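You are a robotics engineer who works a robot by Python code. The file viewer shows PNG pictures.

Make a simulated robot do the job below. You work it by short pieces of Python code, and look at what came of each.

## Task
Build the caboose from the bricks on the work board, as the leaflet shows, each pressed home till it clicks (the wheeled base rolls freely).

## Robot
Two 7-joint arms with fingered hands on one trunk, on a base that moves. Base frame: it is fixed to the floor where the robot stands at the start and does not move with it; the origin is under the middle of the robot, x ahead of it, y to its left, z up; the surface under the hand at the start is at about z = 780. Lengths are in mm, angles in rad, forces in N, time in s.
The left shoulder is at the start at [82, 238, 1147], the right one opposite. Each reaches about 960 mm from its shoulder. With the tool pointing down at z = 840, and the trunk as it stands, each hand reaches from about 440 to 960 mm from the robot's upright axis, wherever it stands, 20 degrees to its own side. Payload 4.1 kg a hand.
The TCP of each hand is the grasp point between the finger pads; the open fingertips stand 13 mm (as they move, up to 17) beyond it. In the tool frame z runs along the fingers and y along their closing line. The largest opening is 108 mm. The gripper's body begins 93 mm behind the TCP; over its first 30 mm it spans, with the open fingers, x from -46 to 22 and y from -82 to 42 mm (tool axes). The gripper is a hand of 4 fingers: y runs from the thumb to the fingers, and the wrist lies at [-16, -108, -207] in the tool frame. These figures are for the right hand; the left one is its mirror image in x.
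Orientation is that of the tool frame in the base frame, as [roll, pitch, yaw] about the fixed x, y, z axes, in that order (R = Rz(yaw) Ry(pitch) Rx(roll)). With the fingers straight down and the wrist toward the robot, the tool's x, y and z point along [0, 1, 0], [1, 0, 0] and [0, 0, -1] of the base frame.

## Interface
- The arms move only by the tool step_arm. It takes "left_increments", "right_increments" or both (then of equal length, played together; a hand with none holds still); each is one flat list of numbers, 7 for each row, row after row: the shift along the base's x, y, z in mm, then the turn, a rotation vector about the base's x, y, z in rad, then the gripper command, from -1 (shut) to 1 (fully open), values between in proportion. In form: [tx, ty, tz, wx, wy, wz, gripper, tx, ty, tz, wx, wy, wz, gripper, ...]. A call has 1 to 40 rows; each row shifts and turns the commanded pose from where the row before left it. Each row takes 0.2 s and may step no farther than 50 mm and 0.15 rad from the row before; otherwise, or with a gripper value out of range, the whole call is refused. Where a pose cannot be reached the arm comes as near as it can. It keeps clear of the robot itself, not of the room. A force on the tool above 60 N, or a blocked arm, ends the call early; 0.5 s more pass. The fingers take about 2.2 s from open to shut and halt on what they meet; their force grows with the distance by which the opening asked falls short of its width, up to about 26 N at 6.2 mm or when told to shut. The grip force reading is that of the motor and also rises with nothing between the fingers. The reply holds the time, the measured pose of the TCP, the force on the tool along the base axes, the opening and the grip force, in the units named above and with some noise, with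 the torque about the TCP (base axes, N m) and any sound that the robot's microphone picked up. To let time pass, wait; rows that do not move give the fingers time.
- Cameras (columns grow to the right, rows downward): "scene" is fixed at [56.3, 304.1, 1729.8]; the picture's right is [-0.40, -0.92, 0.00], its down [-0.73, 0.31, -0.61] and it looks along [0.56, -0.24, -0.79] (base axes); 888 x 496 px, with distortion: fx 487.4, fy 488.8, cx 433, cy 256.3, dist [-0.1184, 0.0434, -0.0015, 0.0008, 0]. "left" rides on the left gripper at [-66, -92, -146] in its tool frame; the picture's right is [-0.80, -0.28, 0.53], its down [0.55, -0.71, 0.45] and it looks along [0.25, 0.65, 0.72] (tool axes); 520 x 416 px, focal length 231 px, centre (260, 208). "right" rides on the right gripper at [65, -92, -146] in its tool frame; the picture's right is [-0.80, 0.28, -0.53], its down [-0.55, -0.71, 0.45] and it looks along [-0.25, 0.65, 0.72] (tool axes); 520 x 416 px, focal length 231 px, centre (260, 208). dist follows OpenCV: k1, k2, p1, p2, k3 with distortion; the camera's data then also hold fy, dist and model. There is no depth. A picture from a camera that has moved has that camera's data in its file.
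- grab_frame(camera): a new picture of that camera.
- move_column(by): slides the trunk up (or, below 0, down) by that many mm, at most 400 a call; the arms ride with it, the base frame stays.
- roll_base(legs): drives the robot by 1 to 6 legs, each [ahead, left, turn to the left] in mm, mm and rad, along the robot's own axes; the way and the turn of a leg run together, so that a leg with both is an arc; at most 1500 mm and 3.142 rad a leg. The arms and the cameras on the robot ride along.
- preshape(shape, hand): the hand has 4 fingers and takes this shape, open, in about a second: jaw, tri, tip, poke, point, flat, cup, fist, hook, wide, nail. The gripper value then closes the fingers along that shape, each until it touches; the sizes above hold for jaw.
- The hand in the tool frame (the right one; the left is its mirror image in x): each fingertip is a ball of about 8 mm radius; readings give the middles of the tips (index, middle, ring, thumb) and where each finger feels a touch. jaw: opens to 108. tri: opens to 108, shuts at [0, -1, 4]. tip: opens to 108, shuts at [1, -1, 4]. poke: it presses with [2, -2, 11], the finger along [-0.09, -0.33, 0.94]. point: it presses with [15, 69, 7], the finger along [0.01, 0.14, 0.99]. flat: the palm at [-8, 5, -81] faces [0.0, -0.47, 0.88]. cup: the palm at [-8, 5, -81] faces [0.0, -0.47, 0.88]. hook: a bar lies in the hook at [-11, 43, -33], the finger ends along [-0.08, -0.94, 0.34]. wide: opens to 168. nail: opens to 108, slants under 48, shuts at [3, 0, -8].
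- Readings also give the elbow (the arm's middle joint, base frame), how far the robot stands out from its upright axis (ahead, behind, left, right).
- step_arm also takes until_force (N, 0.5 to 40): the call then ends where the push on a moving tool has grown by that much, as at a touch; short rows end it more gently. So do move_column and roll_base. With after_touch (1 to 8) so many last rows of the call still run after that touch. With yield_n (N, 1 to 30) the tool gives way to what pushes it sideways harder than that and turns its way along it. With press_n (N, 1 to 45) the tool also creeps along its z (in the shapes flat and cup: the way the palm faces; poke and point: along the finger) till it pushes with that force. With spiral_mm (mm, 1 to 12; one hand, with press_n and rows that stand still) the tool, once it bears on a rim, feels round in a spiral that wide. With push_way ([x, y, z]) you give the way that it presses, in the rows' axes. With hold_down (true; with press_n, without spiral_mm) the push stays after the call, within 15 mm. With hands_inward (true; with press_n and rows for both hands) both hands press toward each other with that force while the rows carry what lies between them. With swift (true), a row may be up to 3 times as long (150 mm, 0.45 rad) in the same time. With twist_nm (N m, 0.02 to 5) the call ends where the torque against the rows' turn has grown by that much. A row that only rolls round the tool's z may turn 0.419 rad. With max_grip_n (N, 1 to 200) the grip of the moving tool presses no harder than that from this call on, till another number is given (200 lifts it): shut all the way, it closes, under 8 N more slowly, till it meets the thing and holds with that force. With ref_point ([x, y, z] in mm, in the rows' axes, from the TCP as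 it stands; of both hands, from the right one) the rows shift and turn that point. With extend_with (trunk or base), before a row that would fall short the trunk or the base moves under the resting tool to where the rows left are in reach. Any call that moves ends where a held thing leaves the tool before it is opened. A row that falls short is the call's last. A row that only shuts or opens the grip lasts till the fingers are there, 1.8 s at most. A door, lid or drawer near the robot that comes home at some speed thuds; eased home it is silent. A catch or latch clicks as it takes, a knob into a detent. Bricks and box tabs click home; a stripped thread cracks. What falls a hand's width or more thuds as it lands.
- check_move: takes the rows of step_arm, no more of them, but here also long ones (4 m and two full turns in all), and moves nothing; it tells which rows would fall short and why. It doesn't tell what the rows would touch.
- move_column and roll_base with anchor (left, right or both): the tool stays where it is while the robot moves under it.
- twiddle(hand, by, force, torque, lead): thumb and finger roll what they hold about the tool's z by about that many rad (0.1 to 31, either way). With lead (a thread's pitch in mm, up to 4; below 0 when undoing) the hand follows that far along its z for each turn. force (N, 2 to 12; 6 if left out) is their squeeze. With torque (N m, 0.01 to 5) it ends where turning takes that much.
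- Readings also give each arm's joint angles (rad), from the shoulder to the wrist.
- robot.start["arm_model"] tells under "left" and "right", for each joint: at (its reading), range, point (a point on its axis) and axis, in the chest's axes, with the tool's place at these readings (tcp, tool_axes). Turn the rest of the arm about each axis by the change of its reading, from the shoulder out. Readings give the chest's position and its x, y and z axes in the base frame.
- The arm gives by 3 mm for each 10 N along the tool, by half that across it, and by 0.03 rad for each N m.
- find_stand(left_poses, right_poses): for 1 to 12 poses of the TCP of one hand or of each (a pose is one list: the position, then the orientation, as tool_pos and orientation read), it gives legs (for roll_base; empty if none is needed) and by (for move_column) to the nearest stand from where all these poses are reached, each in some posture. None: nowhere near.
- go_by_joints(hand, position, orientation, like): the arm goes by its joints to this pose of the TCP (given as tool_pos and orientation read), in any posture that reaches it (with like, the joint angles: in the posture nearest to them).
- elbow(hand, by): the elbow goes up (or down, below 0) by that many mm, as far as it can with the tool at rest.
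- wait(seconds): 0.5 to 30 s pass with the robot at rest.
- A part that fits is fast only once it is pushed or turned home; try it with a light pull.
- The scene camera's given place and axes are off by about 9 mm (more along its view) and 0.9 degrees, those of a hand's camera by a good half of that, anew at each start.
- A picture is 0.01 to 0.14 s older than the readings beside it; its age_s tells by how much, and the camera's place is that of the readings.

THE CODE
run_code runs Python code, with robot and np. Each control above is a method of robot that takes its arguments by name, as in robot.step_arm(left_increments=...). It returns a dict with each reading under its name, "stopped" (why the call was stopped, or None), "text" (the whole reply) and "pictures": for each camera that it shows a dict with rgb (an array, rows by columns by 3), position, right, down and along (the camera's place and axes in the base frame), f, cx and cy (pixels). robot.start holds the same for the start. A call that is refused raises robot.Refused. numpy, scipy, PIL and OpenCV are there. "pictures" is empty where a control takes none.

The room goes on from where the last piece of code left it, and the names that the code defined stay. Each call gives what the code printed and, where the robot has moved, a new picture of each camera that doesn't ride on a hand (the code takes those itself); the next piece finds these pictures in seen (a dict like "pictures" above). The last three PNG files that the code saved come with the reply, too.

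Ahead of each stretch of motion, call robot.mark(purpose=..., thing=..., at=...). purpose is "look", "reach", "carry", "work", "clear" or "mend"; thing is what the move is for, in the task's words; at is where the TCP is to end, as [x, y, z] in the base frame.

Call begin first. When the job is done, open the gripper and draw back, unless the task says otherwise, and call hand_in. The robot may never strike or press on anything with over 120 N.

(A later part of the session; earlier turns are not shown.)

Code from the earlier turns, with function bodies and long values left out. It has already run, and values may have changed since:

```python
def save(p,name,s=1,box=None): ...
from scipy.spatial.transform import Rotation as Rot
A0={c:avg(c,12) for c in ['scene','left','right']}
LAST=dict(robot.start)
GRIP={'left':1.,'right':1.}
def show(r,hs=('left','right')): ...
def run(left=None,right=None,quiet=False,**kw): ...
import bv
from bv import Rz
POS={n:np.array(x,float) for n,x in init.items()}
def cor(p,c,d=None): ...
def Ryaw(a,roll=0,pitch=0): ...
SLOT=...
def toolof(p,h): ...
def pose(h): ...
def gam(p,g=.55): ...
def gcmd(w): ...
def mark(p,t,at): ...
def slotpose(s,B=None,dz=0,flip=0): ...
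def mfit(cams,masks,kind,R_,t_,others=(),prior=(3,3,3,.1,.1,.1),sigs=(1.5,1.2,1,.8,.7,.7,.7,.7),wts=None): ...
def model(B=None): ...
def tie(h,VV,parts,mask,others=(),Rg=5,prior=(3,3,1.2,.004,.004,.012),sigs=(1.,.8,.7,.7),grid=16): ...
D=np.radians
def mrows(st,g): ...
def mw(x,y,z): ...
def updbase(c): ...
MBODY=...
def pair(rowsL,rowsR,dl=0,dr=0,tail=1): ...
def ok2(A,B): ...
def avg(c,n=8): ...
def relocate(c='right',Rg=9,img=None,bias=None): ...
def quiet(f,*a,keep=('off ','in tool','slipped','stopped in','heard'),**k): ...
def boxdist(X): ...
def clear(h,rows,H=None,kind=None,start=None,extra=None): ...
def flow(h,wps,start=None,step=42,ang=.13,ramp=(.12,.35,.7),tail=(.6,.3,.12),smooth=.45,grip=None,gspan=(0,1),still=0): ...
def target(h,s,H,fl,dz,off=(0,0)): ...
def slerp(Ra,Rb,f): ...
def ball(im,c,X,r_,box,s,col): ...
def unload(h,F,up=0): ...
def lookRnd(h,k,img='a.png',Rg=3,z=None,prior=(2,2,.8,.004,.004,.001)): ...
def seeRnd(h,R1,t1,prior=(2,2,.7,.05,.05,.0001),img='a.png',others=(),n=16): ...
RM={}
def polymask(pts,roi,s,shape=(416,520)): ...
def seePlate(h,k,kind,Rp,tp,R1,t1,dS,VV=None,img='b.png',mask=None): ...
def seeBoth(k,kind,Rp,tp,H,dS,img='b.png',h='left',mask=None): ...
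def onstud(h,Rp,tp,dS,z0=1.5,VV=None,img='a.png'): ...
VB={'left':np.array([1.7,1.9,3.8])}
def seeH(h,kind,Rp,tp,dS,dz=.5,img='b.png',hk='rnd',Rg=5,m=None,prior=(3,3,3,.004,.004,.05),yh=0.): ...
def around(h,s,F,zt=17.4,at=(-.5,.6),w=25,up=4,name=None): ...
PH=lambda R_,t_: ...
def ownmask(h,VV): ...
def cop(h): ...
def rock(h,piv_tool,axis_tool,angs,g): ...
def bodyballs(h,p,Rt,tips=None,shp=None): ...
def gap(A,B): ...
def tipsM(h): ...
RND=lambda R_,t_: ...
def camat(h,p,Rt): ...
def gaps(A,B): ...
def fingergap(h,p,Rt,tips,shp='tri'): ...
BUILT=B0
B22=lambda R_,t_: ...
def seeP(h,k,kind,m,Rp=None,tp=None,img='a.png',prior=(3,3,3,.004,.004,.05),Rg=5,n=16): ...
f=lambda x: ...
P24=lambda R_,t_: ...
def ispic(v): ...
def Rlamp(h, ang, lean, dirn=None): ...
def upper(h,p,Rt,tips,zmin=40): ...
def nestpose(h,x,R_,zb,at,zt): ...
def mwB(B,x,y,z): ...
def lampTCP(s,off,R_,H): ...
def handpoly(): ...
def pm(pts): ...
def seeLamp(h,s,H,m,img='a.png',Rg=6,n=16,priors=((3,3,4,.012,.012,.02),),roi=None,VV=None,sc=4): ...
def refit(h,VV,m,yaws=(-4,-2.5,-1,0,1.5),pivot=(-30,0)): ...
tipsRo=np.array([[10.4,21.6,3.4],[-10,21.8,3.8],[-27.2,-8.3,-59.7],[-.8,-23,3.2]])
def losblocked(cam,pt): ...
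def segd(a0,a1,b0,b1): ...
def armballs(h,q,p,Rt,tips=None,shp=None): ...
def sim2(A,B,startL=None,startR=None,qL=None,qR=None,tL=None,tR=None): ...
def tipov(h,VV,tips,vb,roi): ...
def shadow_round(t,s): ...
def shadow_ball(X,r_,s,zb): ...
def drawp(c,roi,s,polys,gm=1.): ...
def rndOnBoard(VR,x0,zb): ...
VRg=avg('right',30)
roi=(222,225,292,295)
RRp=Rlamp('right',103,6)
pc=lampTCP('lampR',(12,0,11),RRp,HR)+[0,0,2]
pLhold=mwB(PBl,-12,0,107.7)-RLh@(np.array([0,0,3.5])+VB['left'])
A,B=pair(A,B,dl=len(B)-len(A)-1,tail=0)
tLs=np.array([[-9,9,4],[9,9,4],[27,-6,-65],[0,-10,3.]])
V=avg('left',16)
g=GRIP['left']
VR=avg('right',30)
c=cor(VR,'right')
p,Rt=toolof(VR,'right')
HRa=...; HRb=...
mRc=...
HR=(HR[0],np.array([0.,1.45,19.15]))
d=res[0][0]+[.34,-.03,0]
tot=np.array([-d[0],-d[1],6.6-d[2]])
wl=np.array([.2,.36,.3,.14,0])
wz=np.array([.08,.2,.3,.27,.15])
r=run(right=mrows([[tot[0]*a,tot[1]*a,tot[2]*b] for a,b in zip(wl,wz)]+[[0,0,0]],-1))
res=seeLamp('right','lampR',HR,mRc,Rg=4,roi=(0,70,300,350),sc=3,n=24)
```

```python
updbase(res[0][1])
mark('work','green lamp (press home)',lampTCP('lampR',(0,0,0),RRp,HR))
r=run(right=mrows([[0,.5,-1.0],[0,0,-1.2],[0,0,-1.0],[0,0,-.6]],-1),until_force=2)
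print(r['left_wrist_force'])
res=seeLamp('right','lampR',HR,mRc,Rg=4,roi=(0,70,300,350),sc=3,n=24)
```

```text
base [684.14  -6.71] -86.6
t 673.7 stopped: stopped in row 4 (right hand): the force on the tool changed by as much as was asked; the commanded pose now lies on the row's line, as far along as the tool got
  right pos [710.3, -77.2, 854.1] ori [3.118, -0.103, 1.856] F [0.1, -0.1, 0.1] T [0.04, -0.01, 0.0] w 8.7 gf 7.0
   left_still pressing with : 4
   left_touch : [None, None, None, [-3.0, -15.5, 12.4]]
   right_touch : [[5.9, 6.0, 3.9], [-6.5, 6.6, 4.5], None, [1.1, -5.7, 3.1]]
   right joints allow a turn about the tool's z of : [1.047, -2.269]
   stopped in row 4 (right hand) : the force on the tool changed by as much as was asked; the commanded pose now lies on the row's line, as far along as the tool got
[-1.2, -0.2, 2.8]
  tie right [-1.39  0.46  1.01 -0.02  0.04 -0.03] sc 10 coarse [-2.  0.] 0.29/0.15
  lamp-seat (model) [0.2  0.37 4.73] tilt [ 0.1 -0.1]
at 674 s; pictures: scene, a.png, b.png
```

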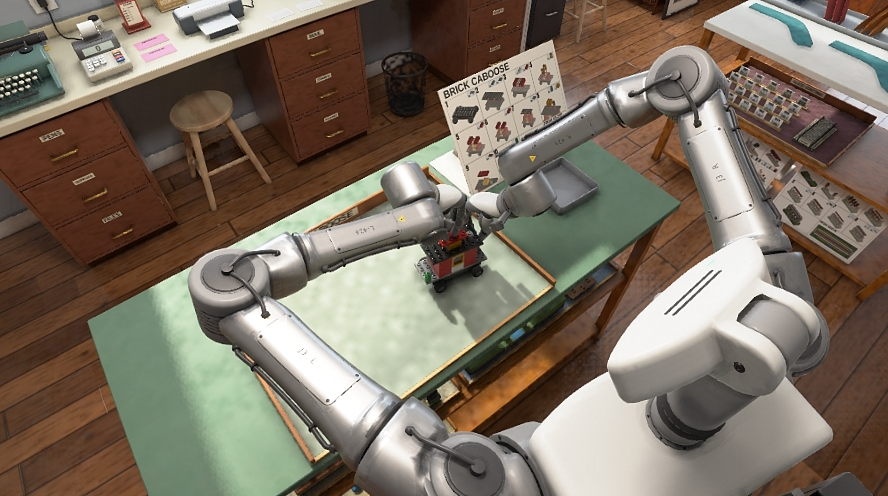

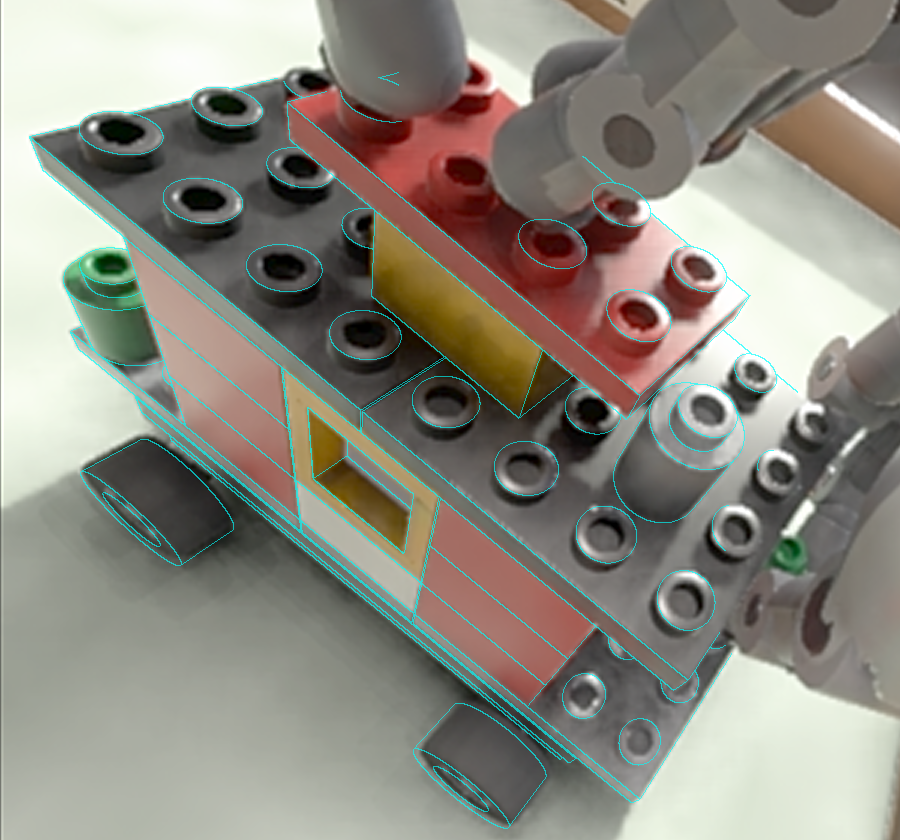

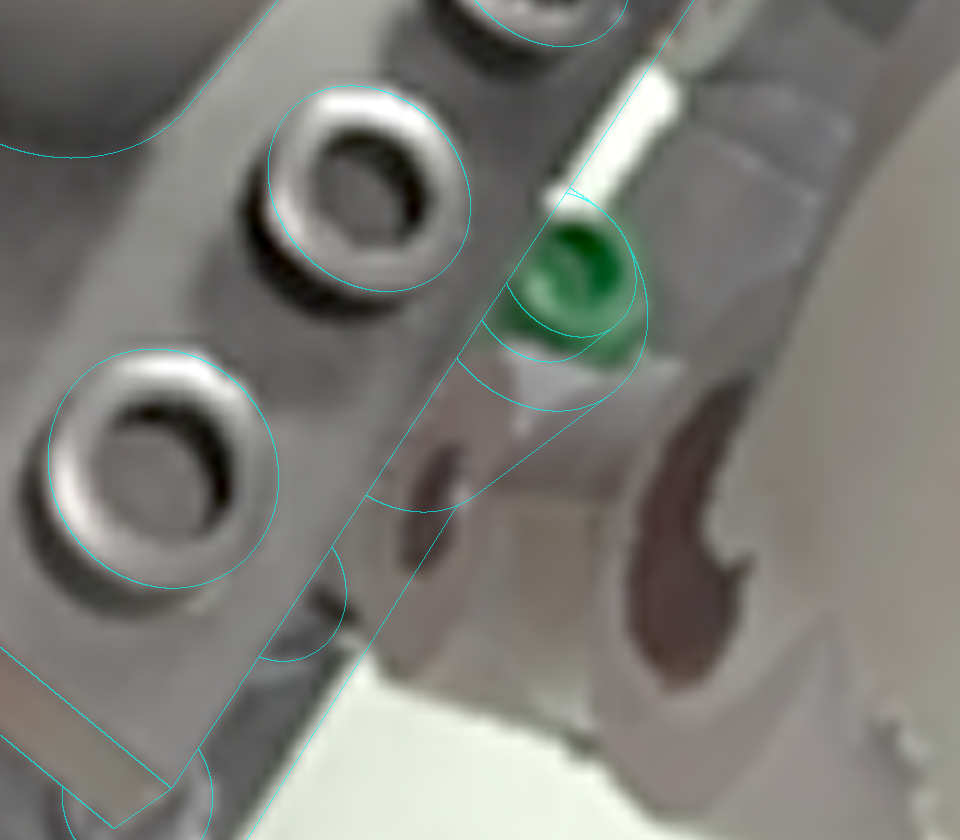

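```python
print(LAST['time'], BUILT)
show(LAST)  if False else None
for k in ('left_tool_pos','left_wrist_force','right_tool_pos','right_wrist_force','right_grip_force'): print(k,LAST[k])
print(pose('right')[0],pose('left')[0])
res=seeLamp('right','lampR',HR,mRc,Rg=4,roi=(0,70,300,350),sc=3,n=24)
```

```text
673.7 ['deckM', 'deckL', 'deckR', 'white', 'L1', 'R1', 'winF', 'winN', 'R2', 'L2', 'L3', 'R3', 'roofL', 'roofR', 'chim', 'cup', 'cuproof', 'lampL']
left_tool_pos [680.7, 4.5, 938.1]
left_wrist_force [-1.2, -0.2, 2.8]
right_tool_pos [710.3, -77.2, 854.1]
right_wrist_force [0.1, -0.1, 0.1]
right_grip_force 7.0
[709.92 -78.93 852.64] [680.34   3.64 936.52]
  tie right [-1.39  0.46  1.01 -0.02  0.04 -0.03] sc 10 coarse [-2.  0.] 0.29/0.15
  lamp-seat (model) [0.2  0.37 4.73] tilt [ 0.1 -0.1]
at 674 s; pictures: a.png, b.png
```

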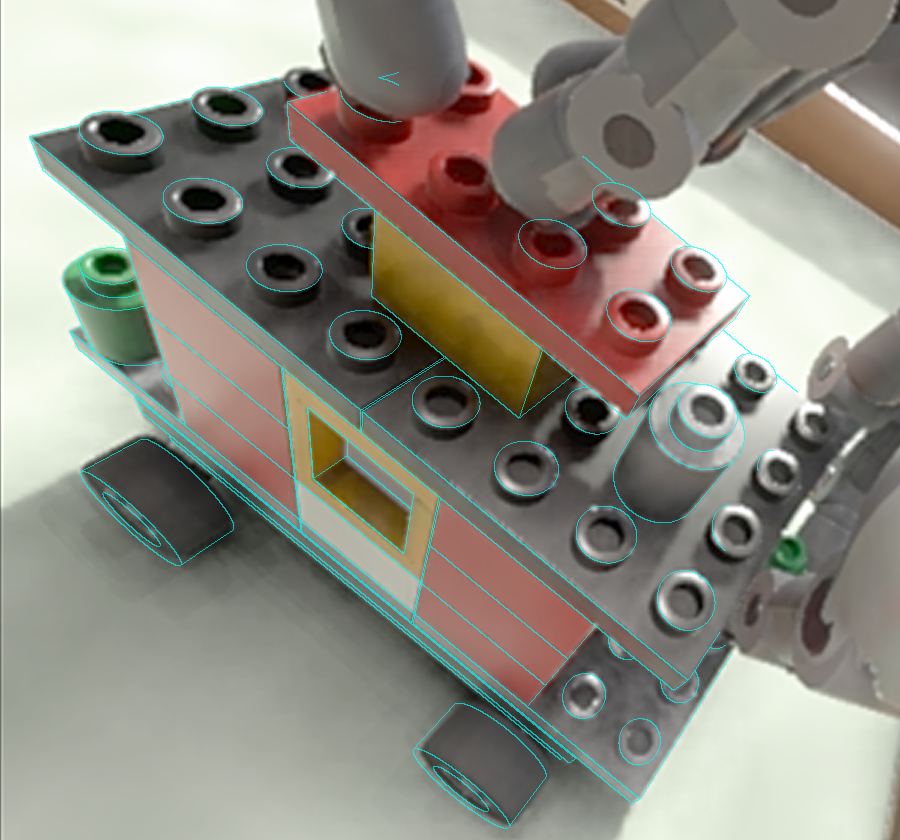

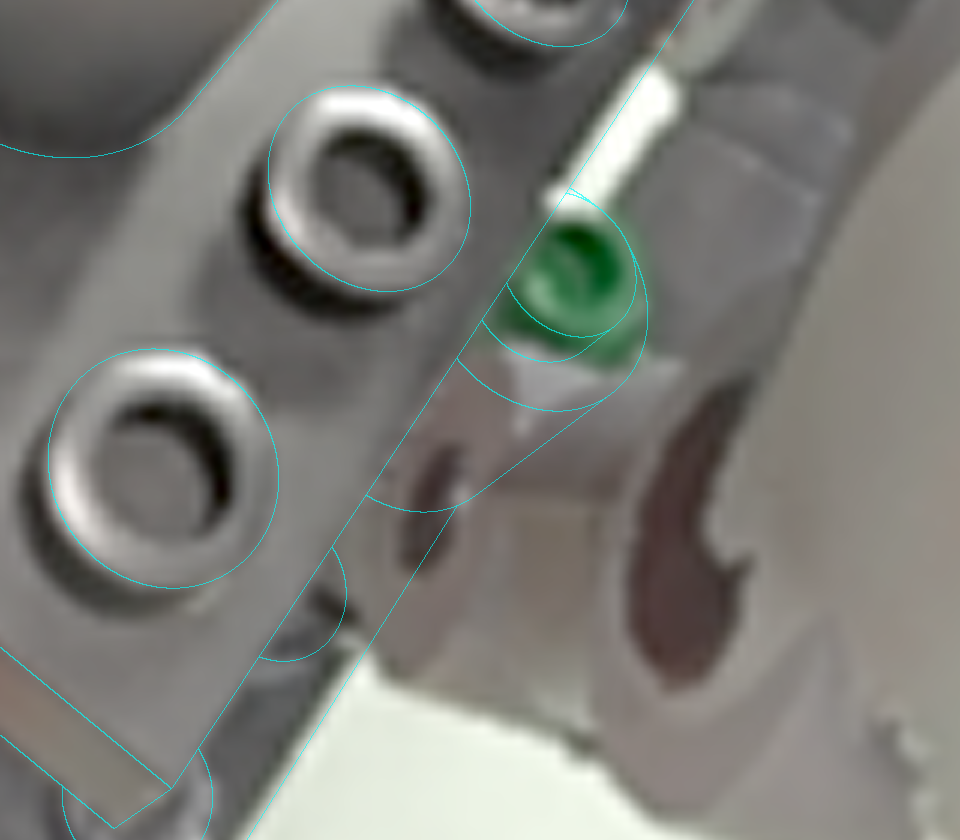

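```python
updbase(res[0][1])
mark('work','green lamp (press home)',lampTCP('lampR',(0,0,0),RRp,HR))
r=run(right=mrows([[-.15,-.3,0]]+[[0,0,0]]*7,-1),press_n=7,push_way=[0,0,-1])
print(r['left_wrist_force'],r.get('heard'))
res=seeLamp('right','lampR',HR,mRc,Rg=4,roi=(0,70,300,350),sc=3,n=12)
```

```text
base [682.74  -6.24] -86.6
t 675.8 stopped: None
  right pos [711.1, -78.2, 848.8] ori [3.116, -0.103, 1.857] F [0.0, -0.5, 4.5] T [0.01, -0.05, 0.01] w 9.3 gf 7.1
   left_mean force : [-0.11, 0.56, 3.8]
   left_still pressing with : 4
   left_touch : [None, None, None, [-2.9, -14.8, 12.9]]
   right_mean force : [-0.73, -0.57, 4.72]
   right_touch : [[6.2, 6.9, 4.1], [-5.0, 6.7, 5.2], None, [0.9, -6.1, 2.4]]
   right joints allow a turn about the tool's z of : [1.047, -2.269]
   heard : click
[0.3, 1.3, 4.7] click
  tie right [ 0.3   1.42  1.24 -0.03 -0.02  0.16] sc 9 coarse [-1. -4.] 0.42/0.15
  lamp-seat (model) [ 0.08  0.42 -0.75] tilt [ 0.2 -0.1]
at 676 s; pictures: scene, a.png, b.png
```

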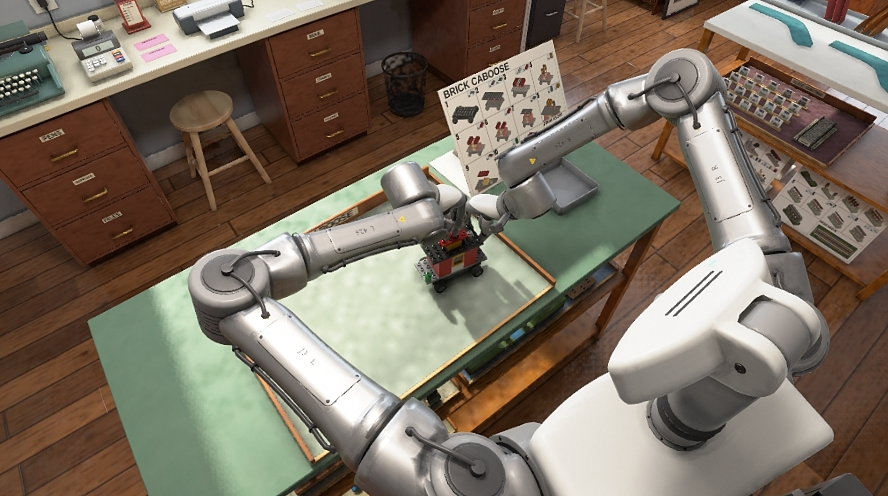

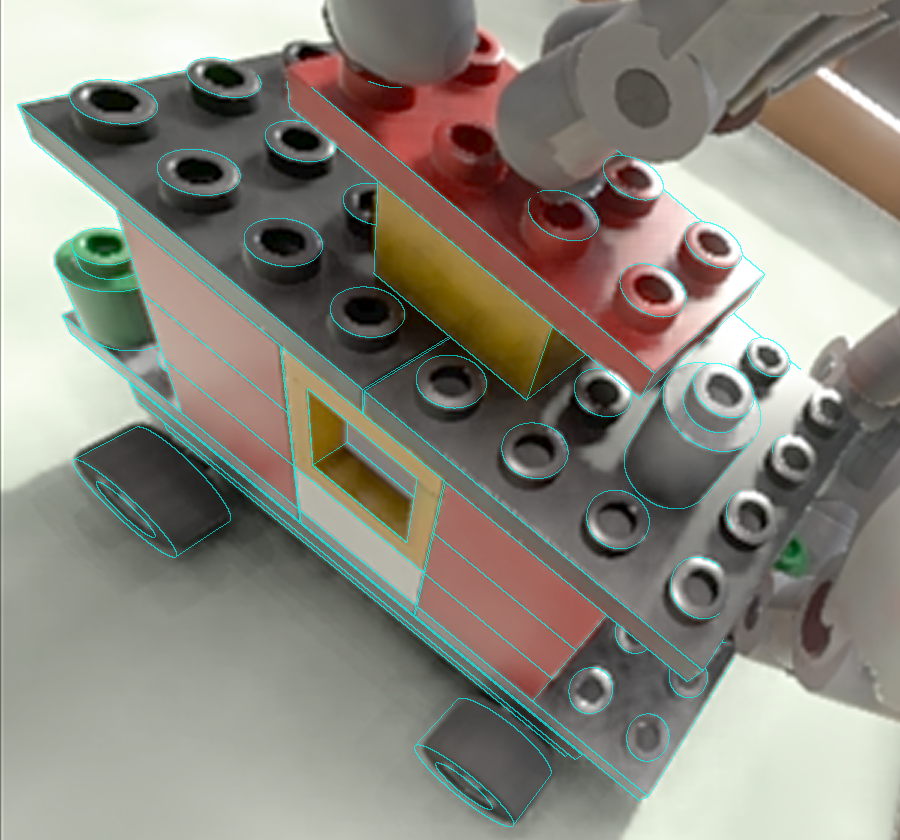

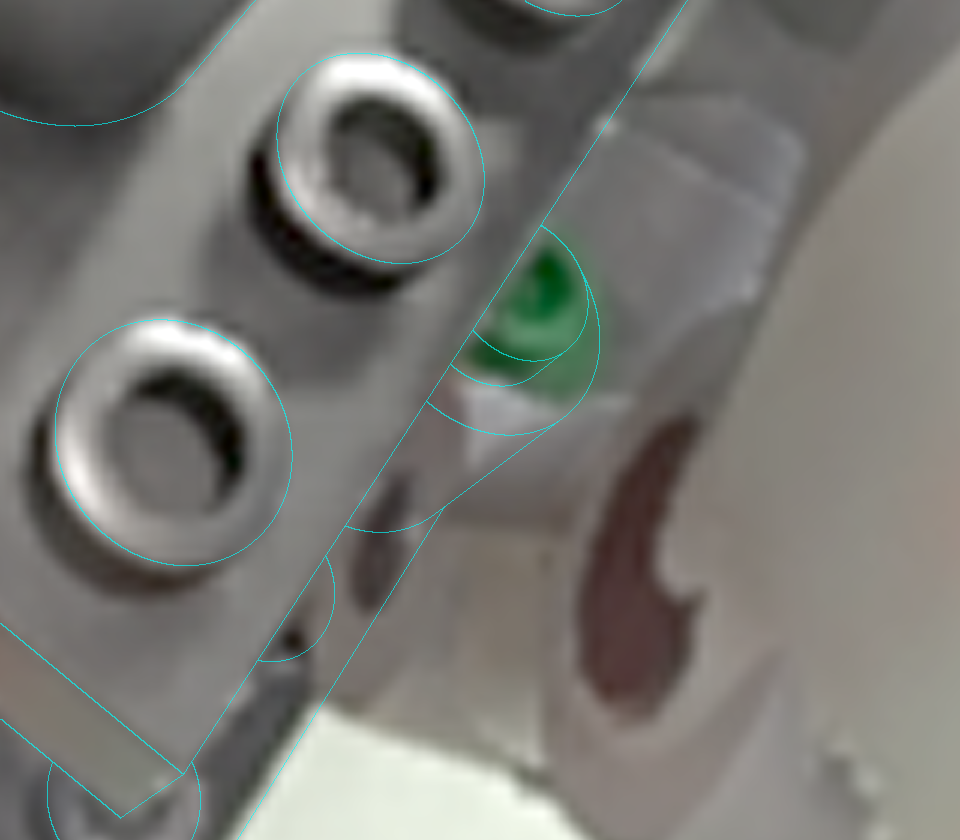

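```python
updbase(res[0][1])
pl,Rl=pose('left');pr_,Rr_=pose('right');g=gcmd(28);Bm=Rz(POS['base'][2])
preR=np.array([[0,0,2.,0,0,0,g],[0,0,1.4,0,0,0,g],[0,0,.6,0,0,0,g]])
GR0=GRIP['right'];GRIP['right']=g
s0=pr_+[0,0,1.];w1=s0-Rr_[:,0]*[1,1,0]*28+[0,0,20];w2=w1+Bm@[30,-4,0]+[0,0,45]
pRe=np.array([670,-205,965.]);pLe=np.array([660,215,1000.])
B=np.vstack([preR,flow('right',[(w1,Rr_),(w2,Rr_),(pRe,Rz(D(8))@Rr_)],start=(s0,Rr_),step=20,grip=1.,gspan=(.5,1))]);GRIP['right']=GR0
A=np.vstack([[[0,0,2,0,0,0,GRIP['left']]],flow('left',[(pl+[0,4,38],Rl),(pLe,Ryaw(D(-42)))],start=(pl,Rl),step=26,grip=1.,gspan=(.35,1))])
A,B=pair(A,B,dl=6,tail=3);print(len(A))
_=sim2(A,B,tL=tLs,tR=tipsRo)
P_,R_=pr_.copy(),Rr_.copy();o=[];lampP=np.array([slotpose('lampR')[1]+[0,0,z] for z in (4,10,16,20)])
for w in B[:10]:
    P_=P_+w[:3];R_=Rot.from_rotvec(w[3:6]).as_matrix()@R_;C_,r_=bodyballs('right',P_+R_@VB['right'],R_,tipsRo,'tri');o.append(round(float((np.linalg.norm(C_[:,None]-lampP[None],axis=2)-r_[:,None]-8).min()),1))
print('lamp gap',o,B[:,6].round(2));t=ok2(A,B);print(t)
if 'every row is in reach' in t and min(o)>1.5:
    BUILT.append('lampR')
    mark('clear','green lamp and caboose',pRe)
    r=run(left=A,right=B)
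    quiet(relocate,'right',keep=('base',),Rg=10,bias=[0,0],img='a.png')
    quiet(relocate,'left',keep=('base',),Rg=10,img='b.png')
    save(avg('scene',12),'c.png',6,(390,200,520,315))
```

```text
base [683.04  -4.82] -86.4
24
  arms gap [26, 25, 25, 27, 31, 38, 48, 56, 66, 79, 105, 140, 176, 211, 242, 270, 296, 321, 336, 339, 339, 339, 339, 339]
  to car L [3, 3, 3, 3, 3, 3, 5, 8, 16, 32, 44, 48, 58, 74, 93, 109, 127, 146, 159, 165, 168, 168, 168, 168]
  to car R [4, 5, 5, 7, 11, 18, 21, 29, 39, 52, 66, 82, 97, 112, 121, 126, 128, 128, 128, 128, 128, 128, 128, 128]
  worst ik 0.0 qL [ 1.49  1.41 -1.42  2.22  1.42 -0.8   0.52] 0.30 qR [ 2.06  1.23 -2.3   1.85 -1.32  0.32 -2.71] 0.26
lamp gap [5.5, 5.5, 5.5, 4.9, 4.3, 8.3, 20.8, 36.0, 52.6, 67.8] [-0.48 -0.48 -0.48 -0.48 -0.48 -0.48 -0.48 -0.48 -0.48 -0.48 -0.27 -0.05  0.16  0.37  0.58  0.79  1.    1.    1.    1.    1.    1.    1.    1.  ]
every row is in reach

t 681.1 stopped: None
  left pos [659.8, 214.6, 1001.0] ori [-3.14, 0.006, 0.837] F [1.1, -0.6, 0.3] T [0.0, -0.02, 0.03] w 99.5 gf 0.1
  right pos [671.0, -206.1, 966.0] ori [3.118, -0.105, 1.997] F [-0.2, 0.8, -0.2] T [0.03, 0.02, 0.01] w 105.9 gf 0.0
   left_mean force : [0.2, 0.1, -0.11]
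   right_mean force : [0.25, 0.09, -0.02]
   left joints allow a turn about the tool's z of : [3.491, -2.443]
   right joints allow a turn about the tool's z of : [0.0, 0.0]
  base [683.64  -3.73] -86.5
  base [683.56  -3.93] -86.5
  base [684.06  -5.73] -86.4
  base [684.03  -5.67] -86.4
at 681 s; pictures: scene, a.png, b.png, c.png
```

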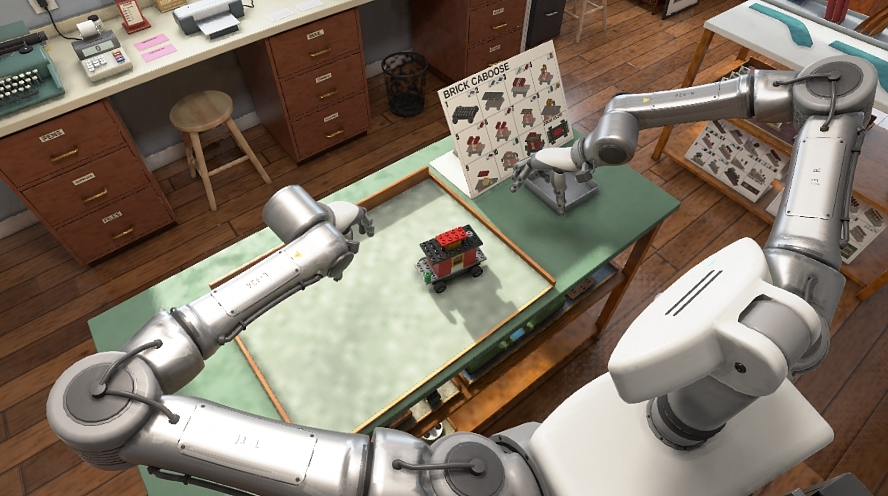

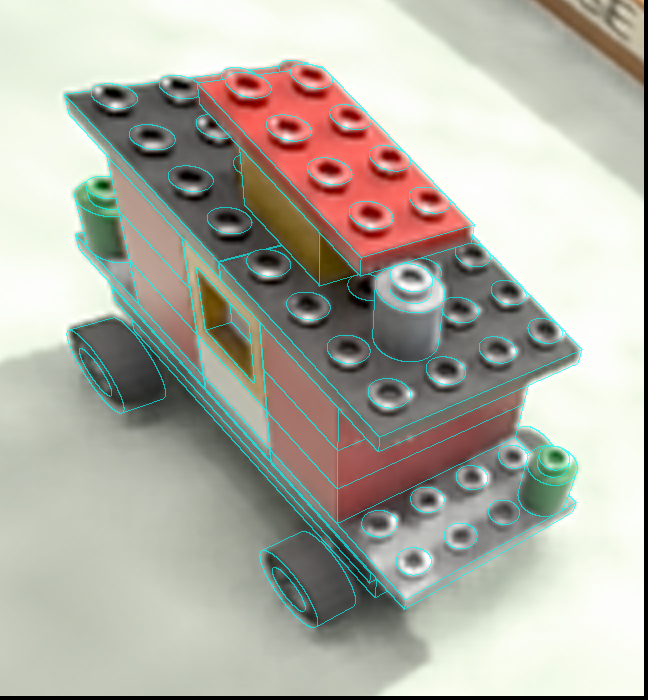

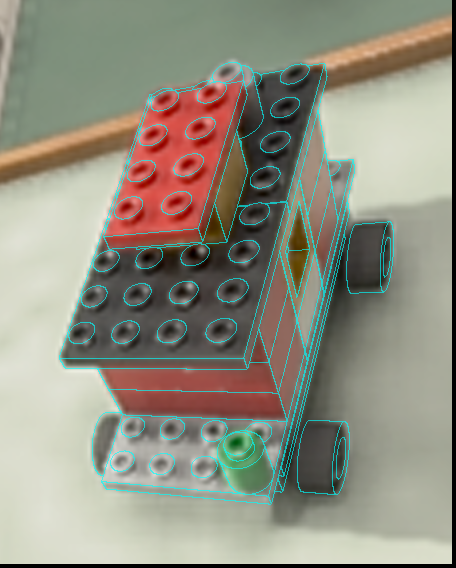

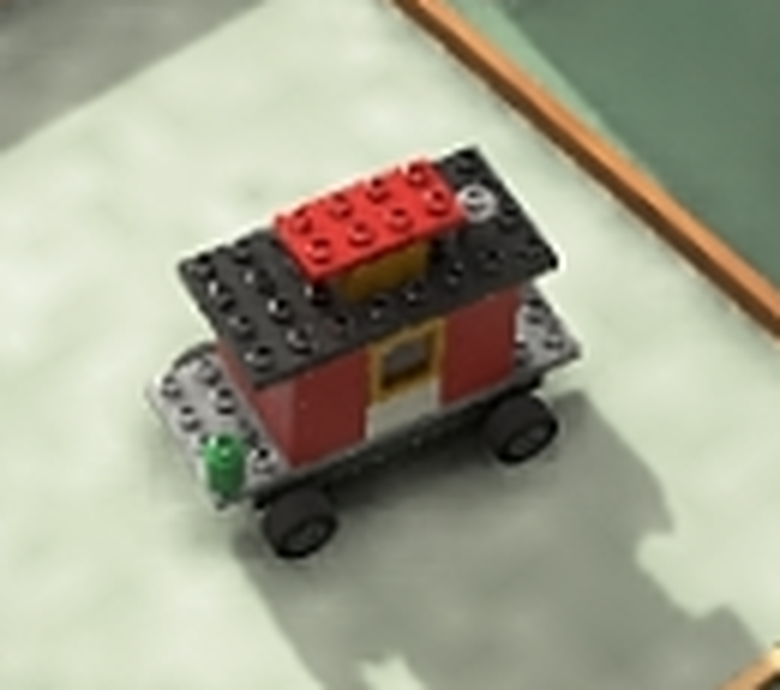

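```python
VR=avg('right',24);m=ownmask('right',VR)
ct=quiet(tie,'right',VR,model(),m,Rg=4,prior=(3,3,4,.012,.012,.02),sigs=(1.2,1,.8,.7,.7),keep=('tie',))
for s in ['roofL','roofR','chim','cuproof','lampL','lampR']:
    Rs,ts=slotpose(s);oth=[q for q,n_ in zip(model(),['base']+BUILT) if n_!=s]
    R1,t1=quiet(mfit,[ct],[m],SLOT[s][0],Rs,ts,others=oth,prior=(.05,.05,3,.001,.001,.001),sigs=(1.2,1,.8,.7,.7),keep=())
    print(s,'height above its seat %.2f mm'%(t1-ts)[2])
u=bv.proj(ct,mw(0,0,35))[0].astype(int);save(gam(VR,.9),'a.png',5,(u[0]-85,u[1]-95,u[0]+95,u[1]+95))
S_=avg('scene',12);save(np.vstack([A0['scene']['rgb'],S_['rgb']]),'b.png',1.3)
```

```text
tie right [-0.49  1.7   0.49  0.13  0.01 -0.05] sc 17 coarse [-1. -1.] 0.54/0.18
roofL height above its seat -0.07 mm
roofR height above its seat -0.03 mm
chim height above its seat 0.05 mm
cuproof height above its seat 0.02 mm
lampL height above its seat 0.19 mm
lampR height above its seat 0.09 mm
at 681 s; pictures: a.png, b.png
```

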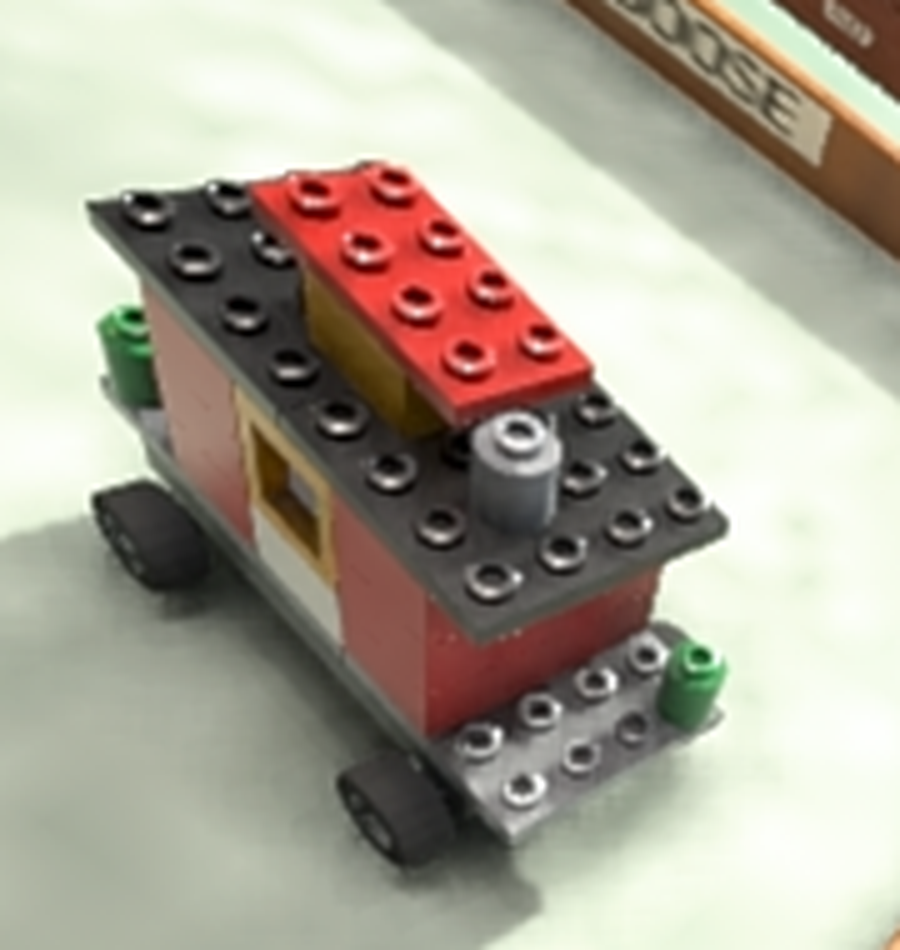

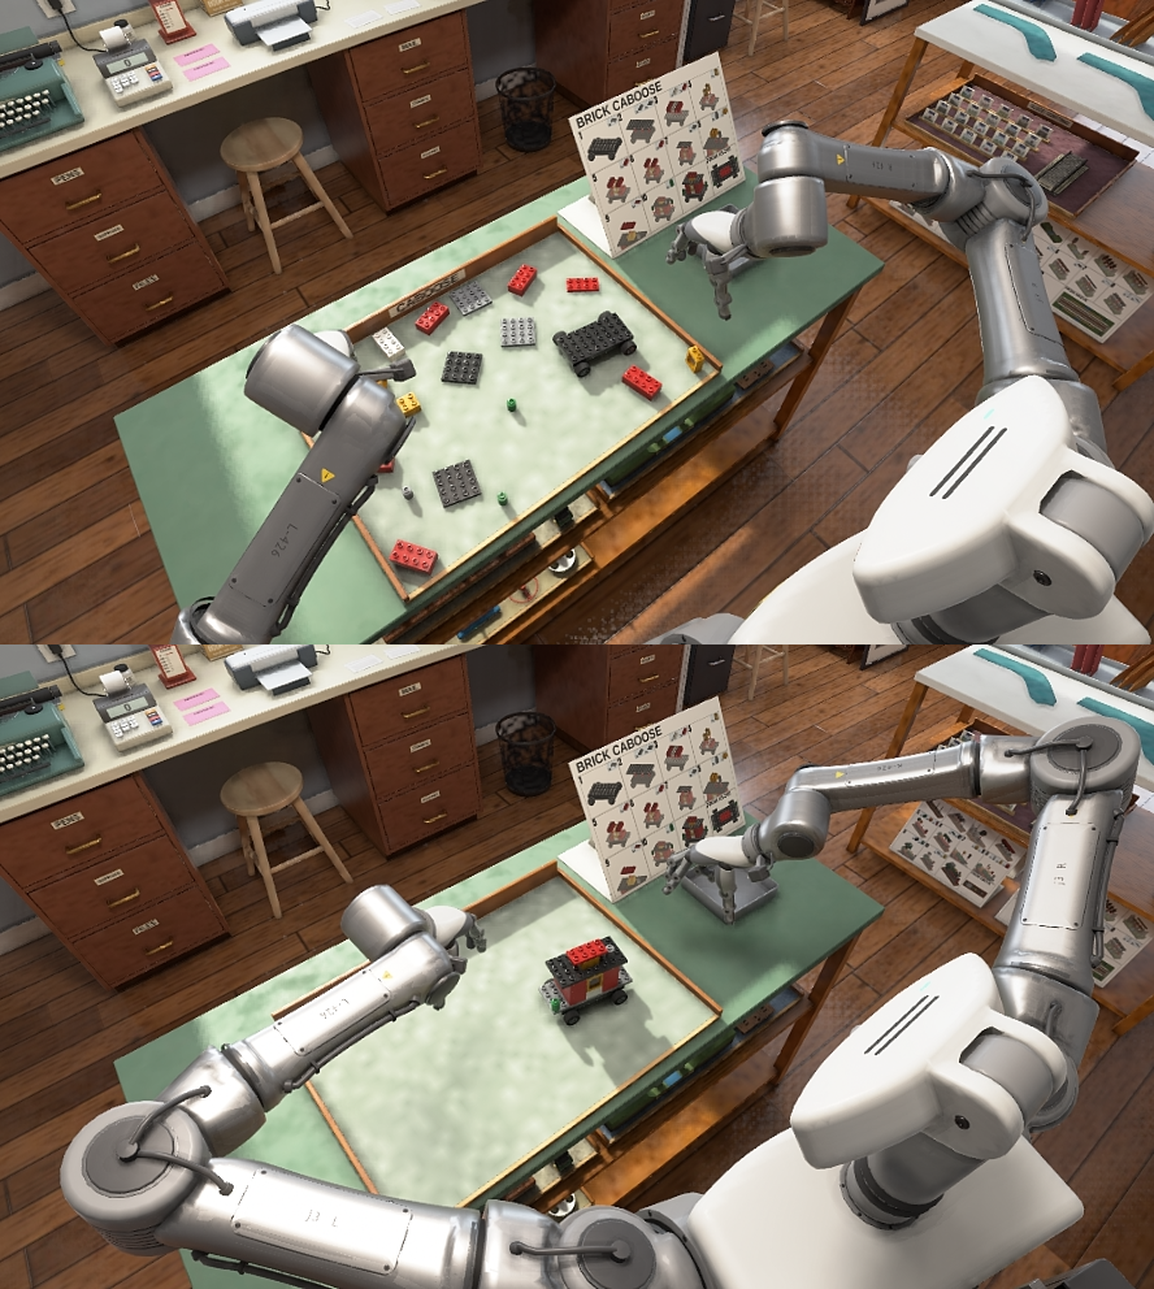

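Request:
hand_in()

```text
Handed in.
```

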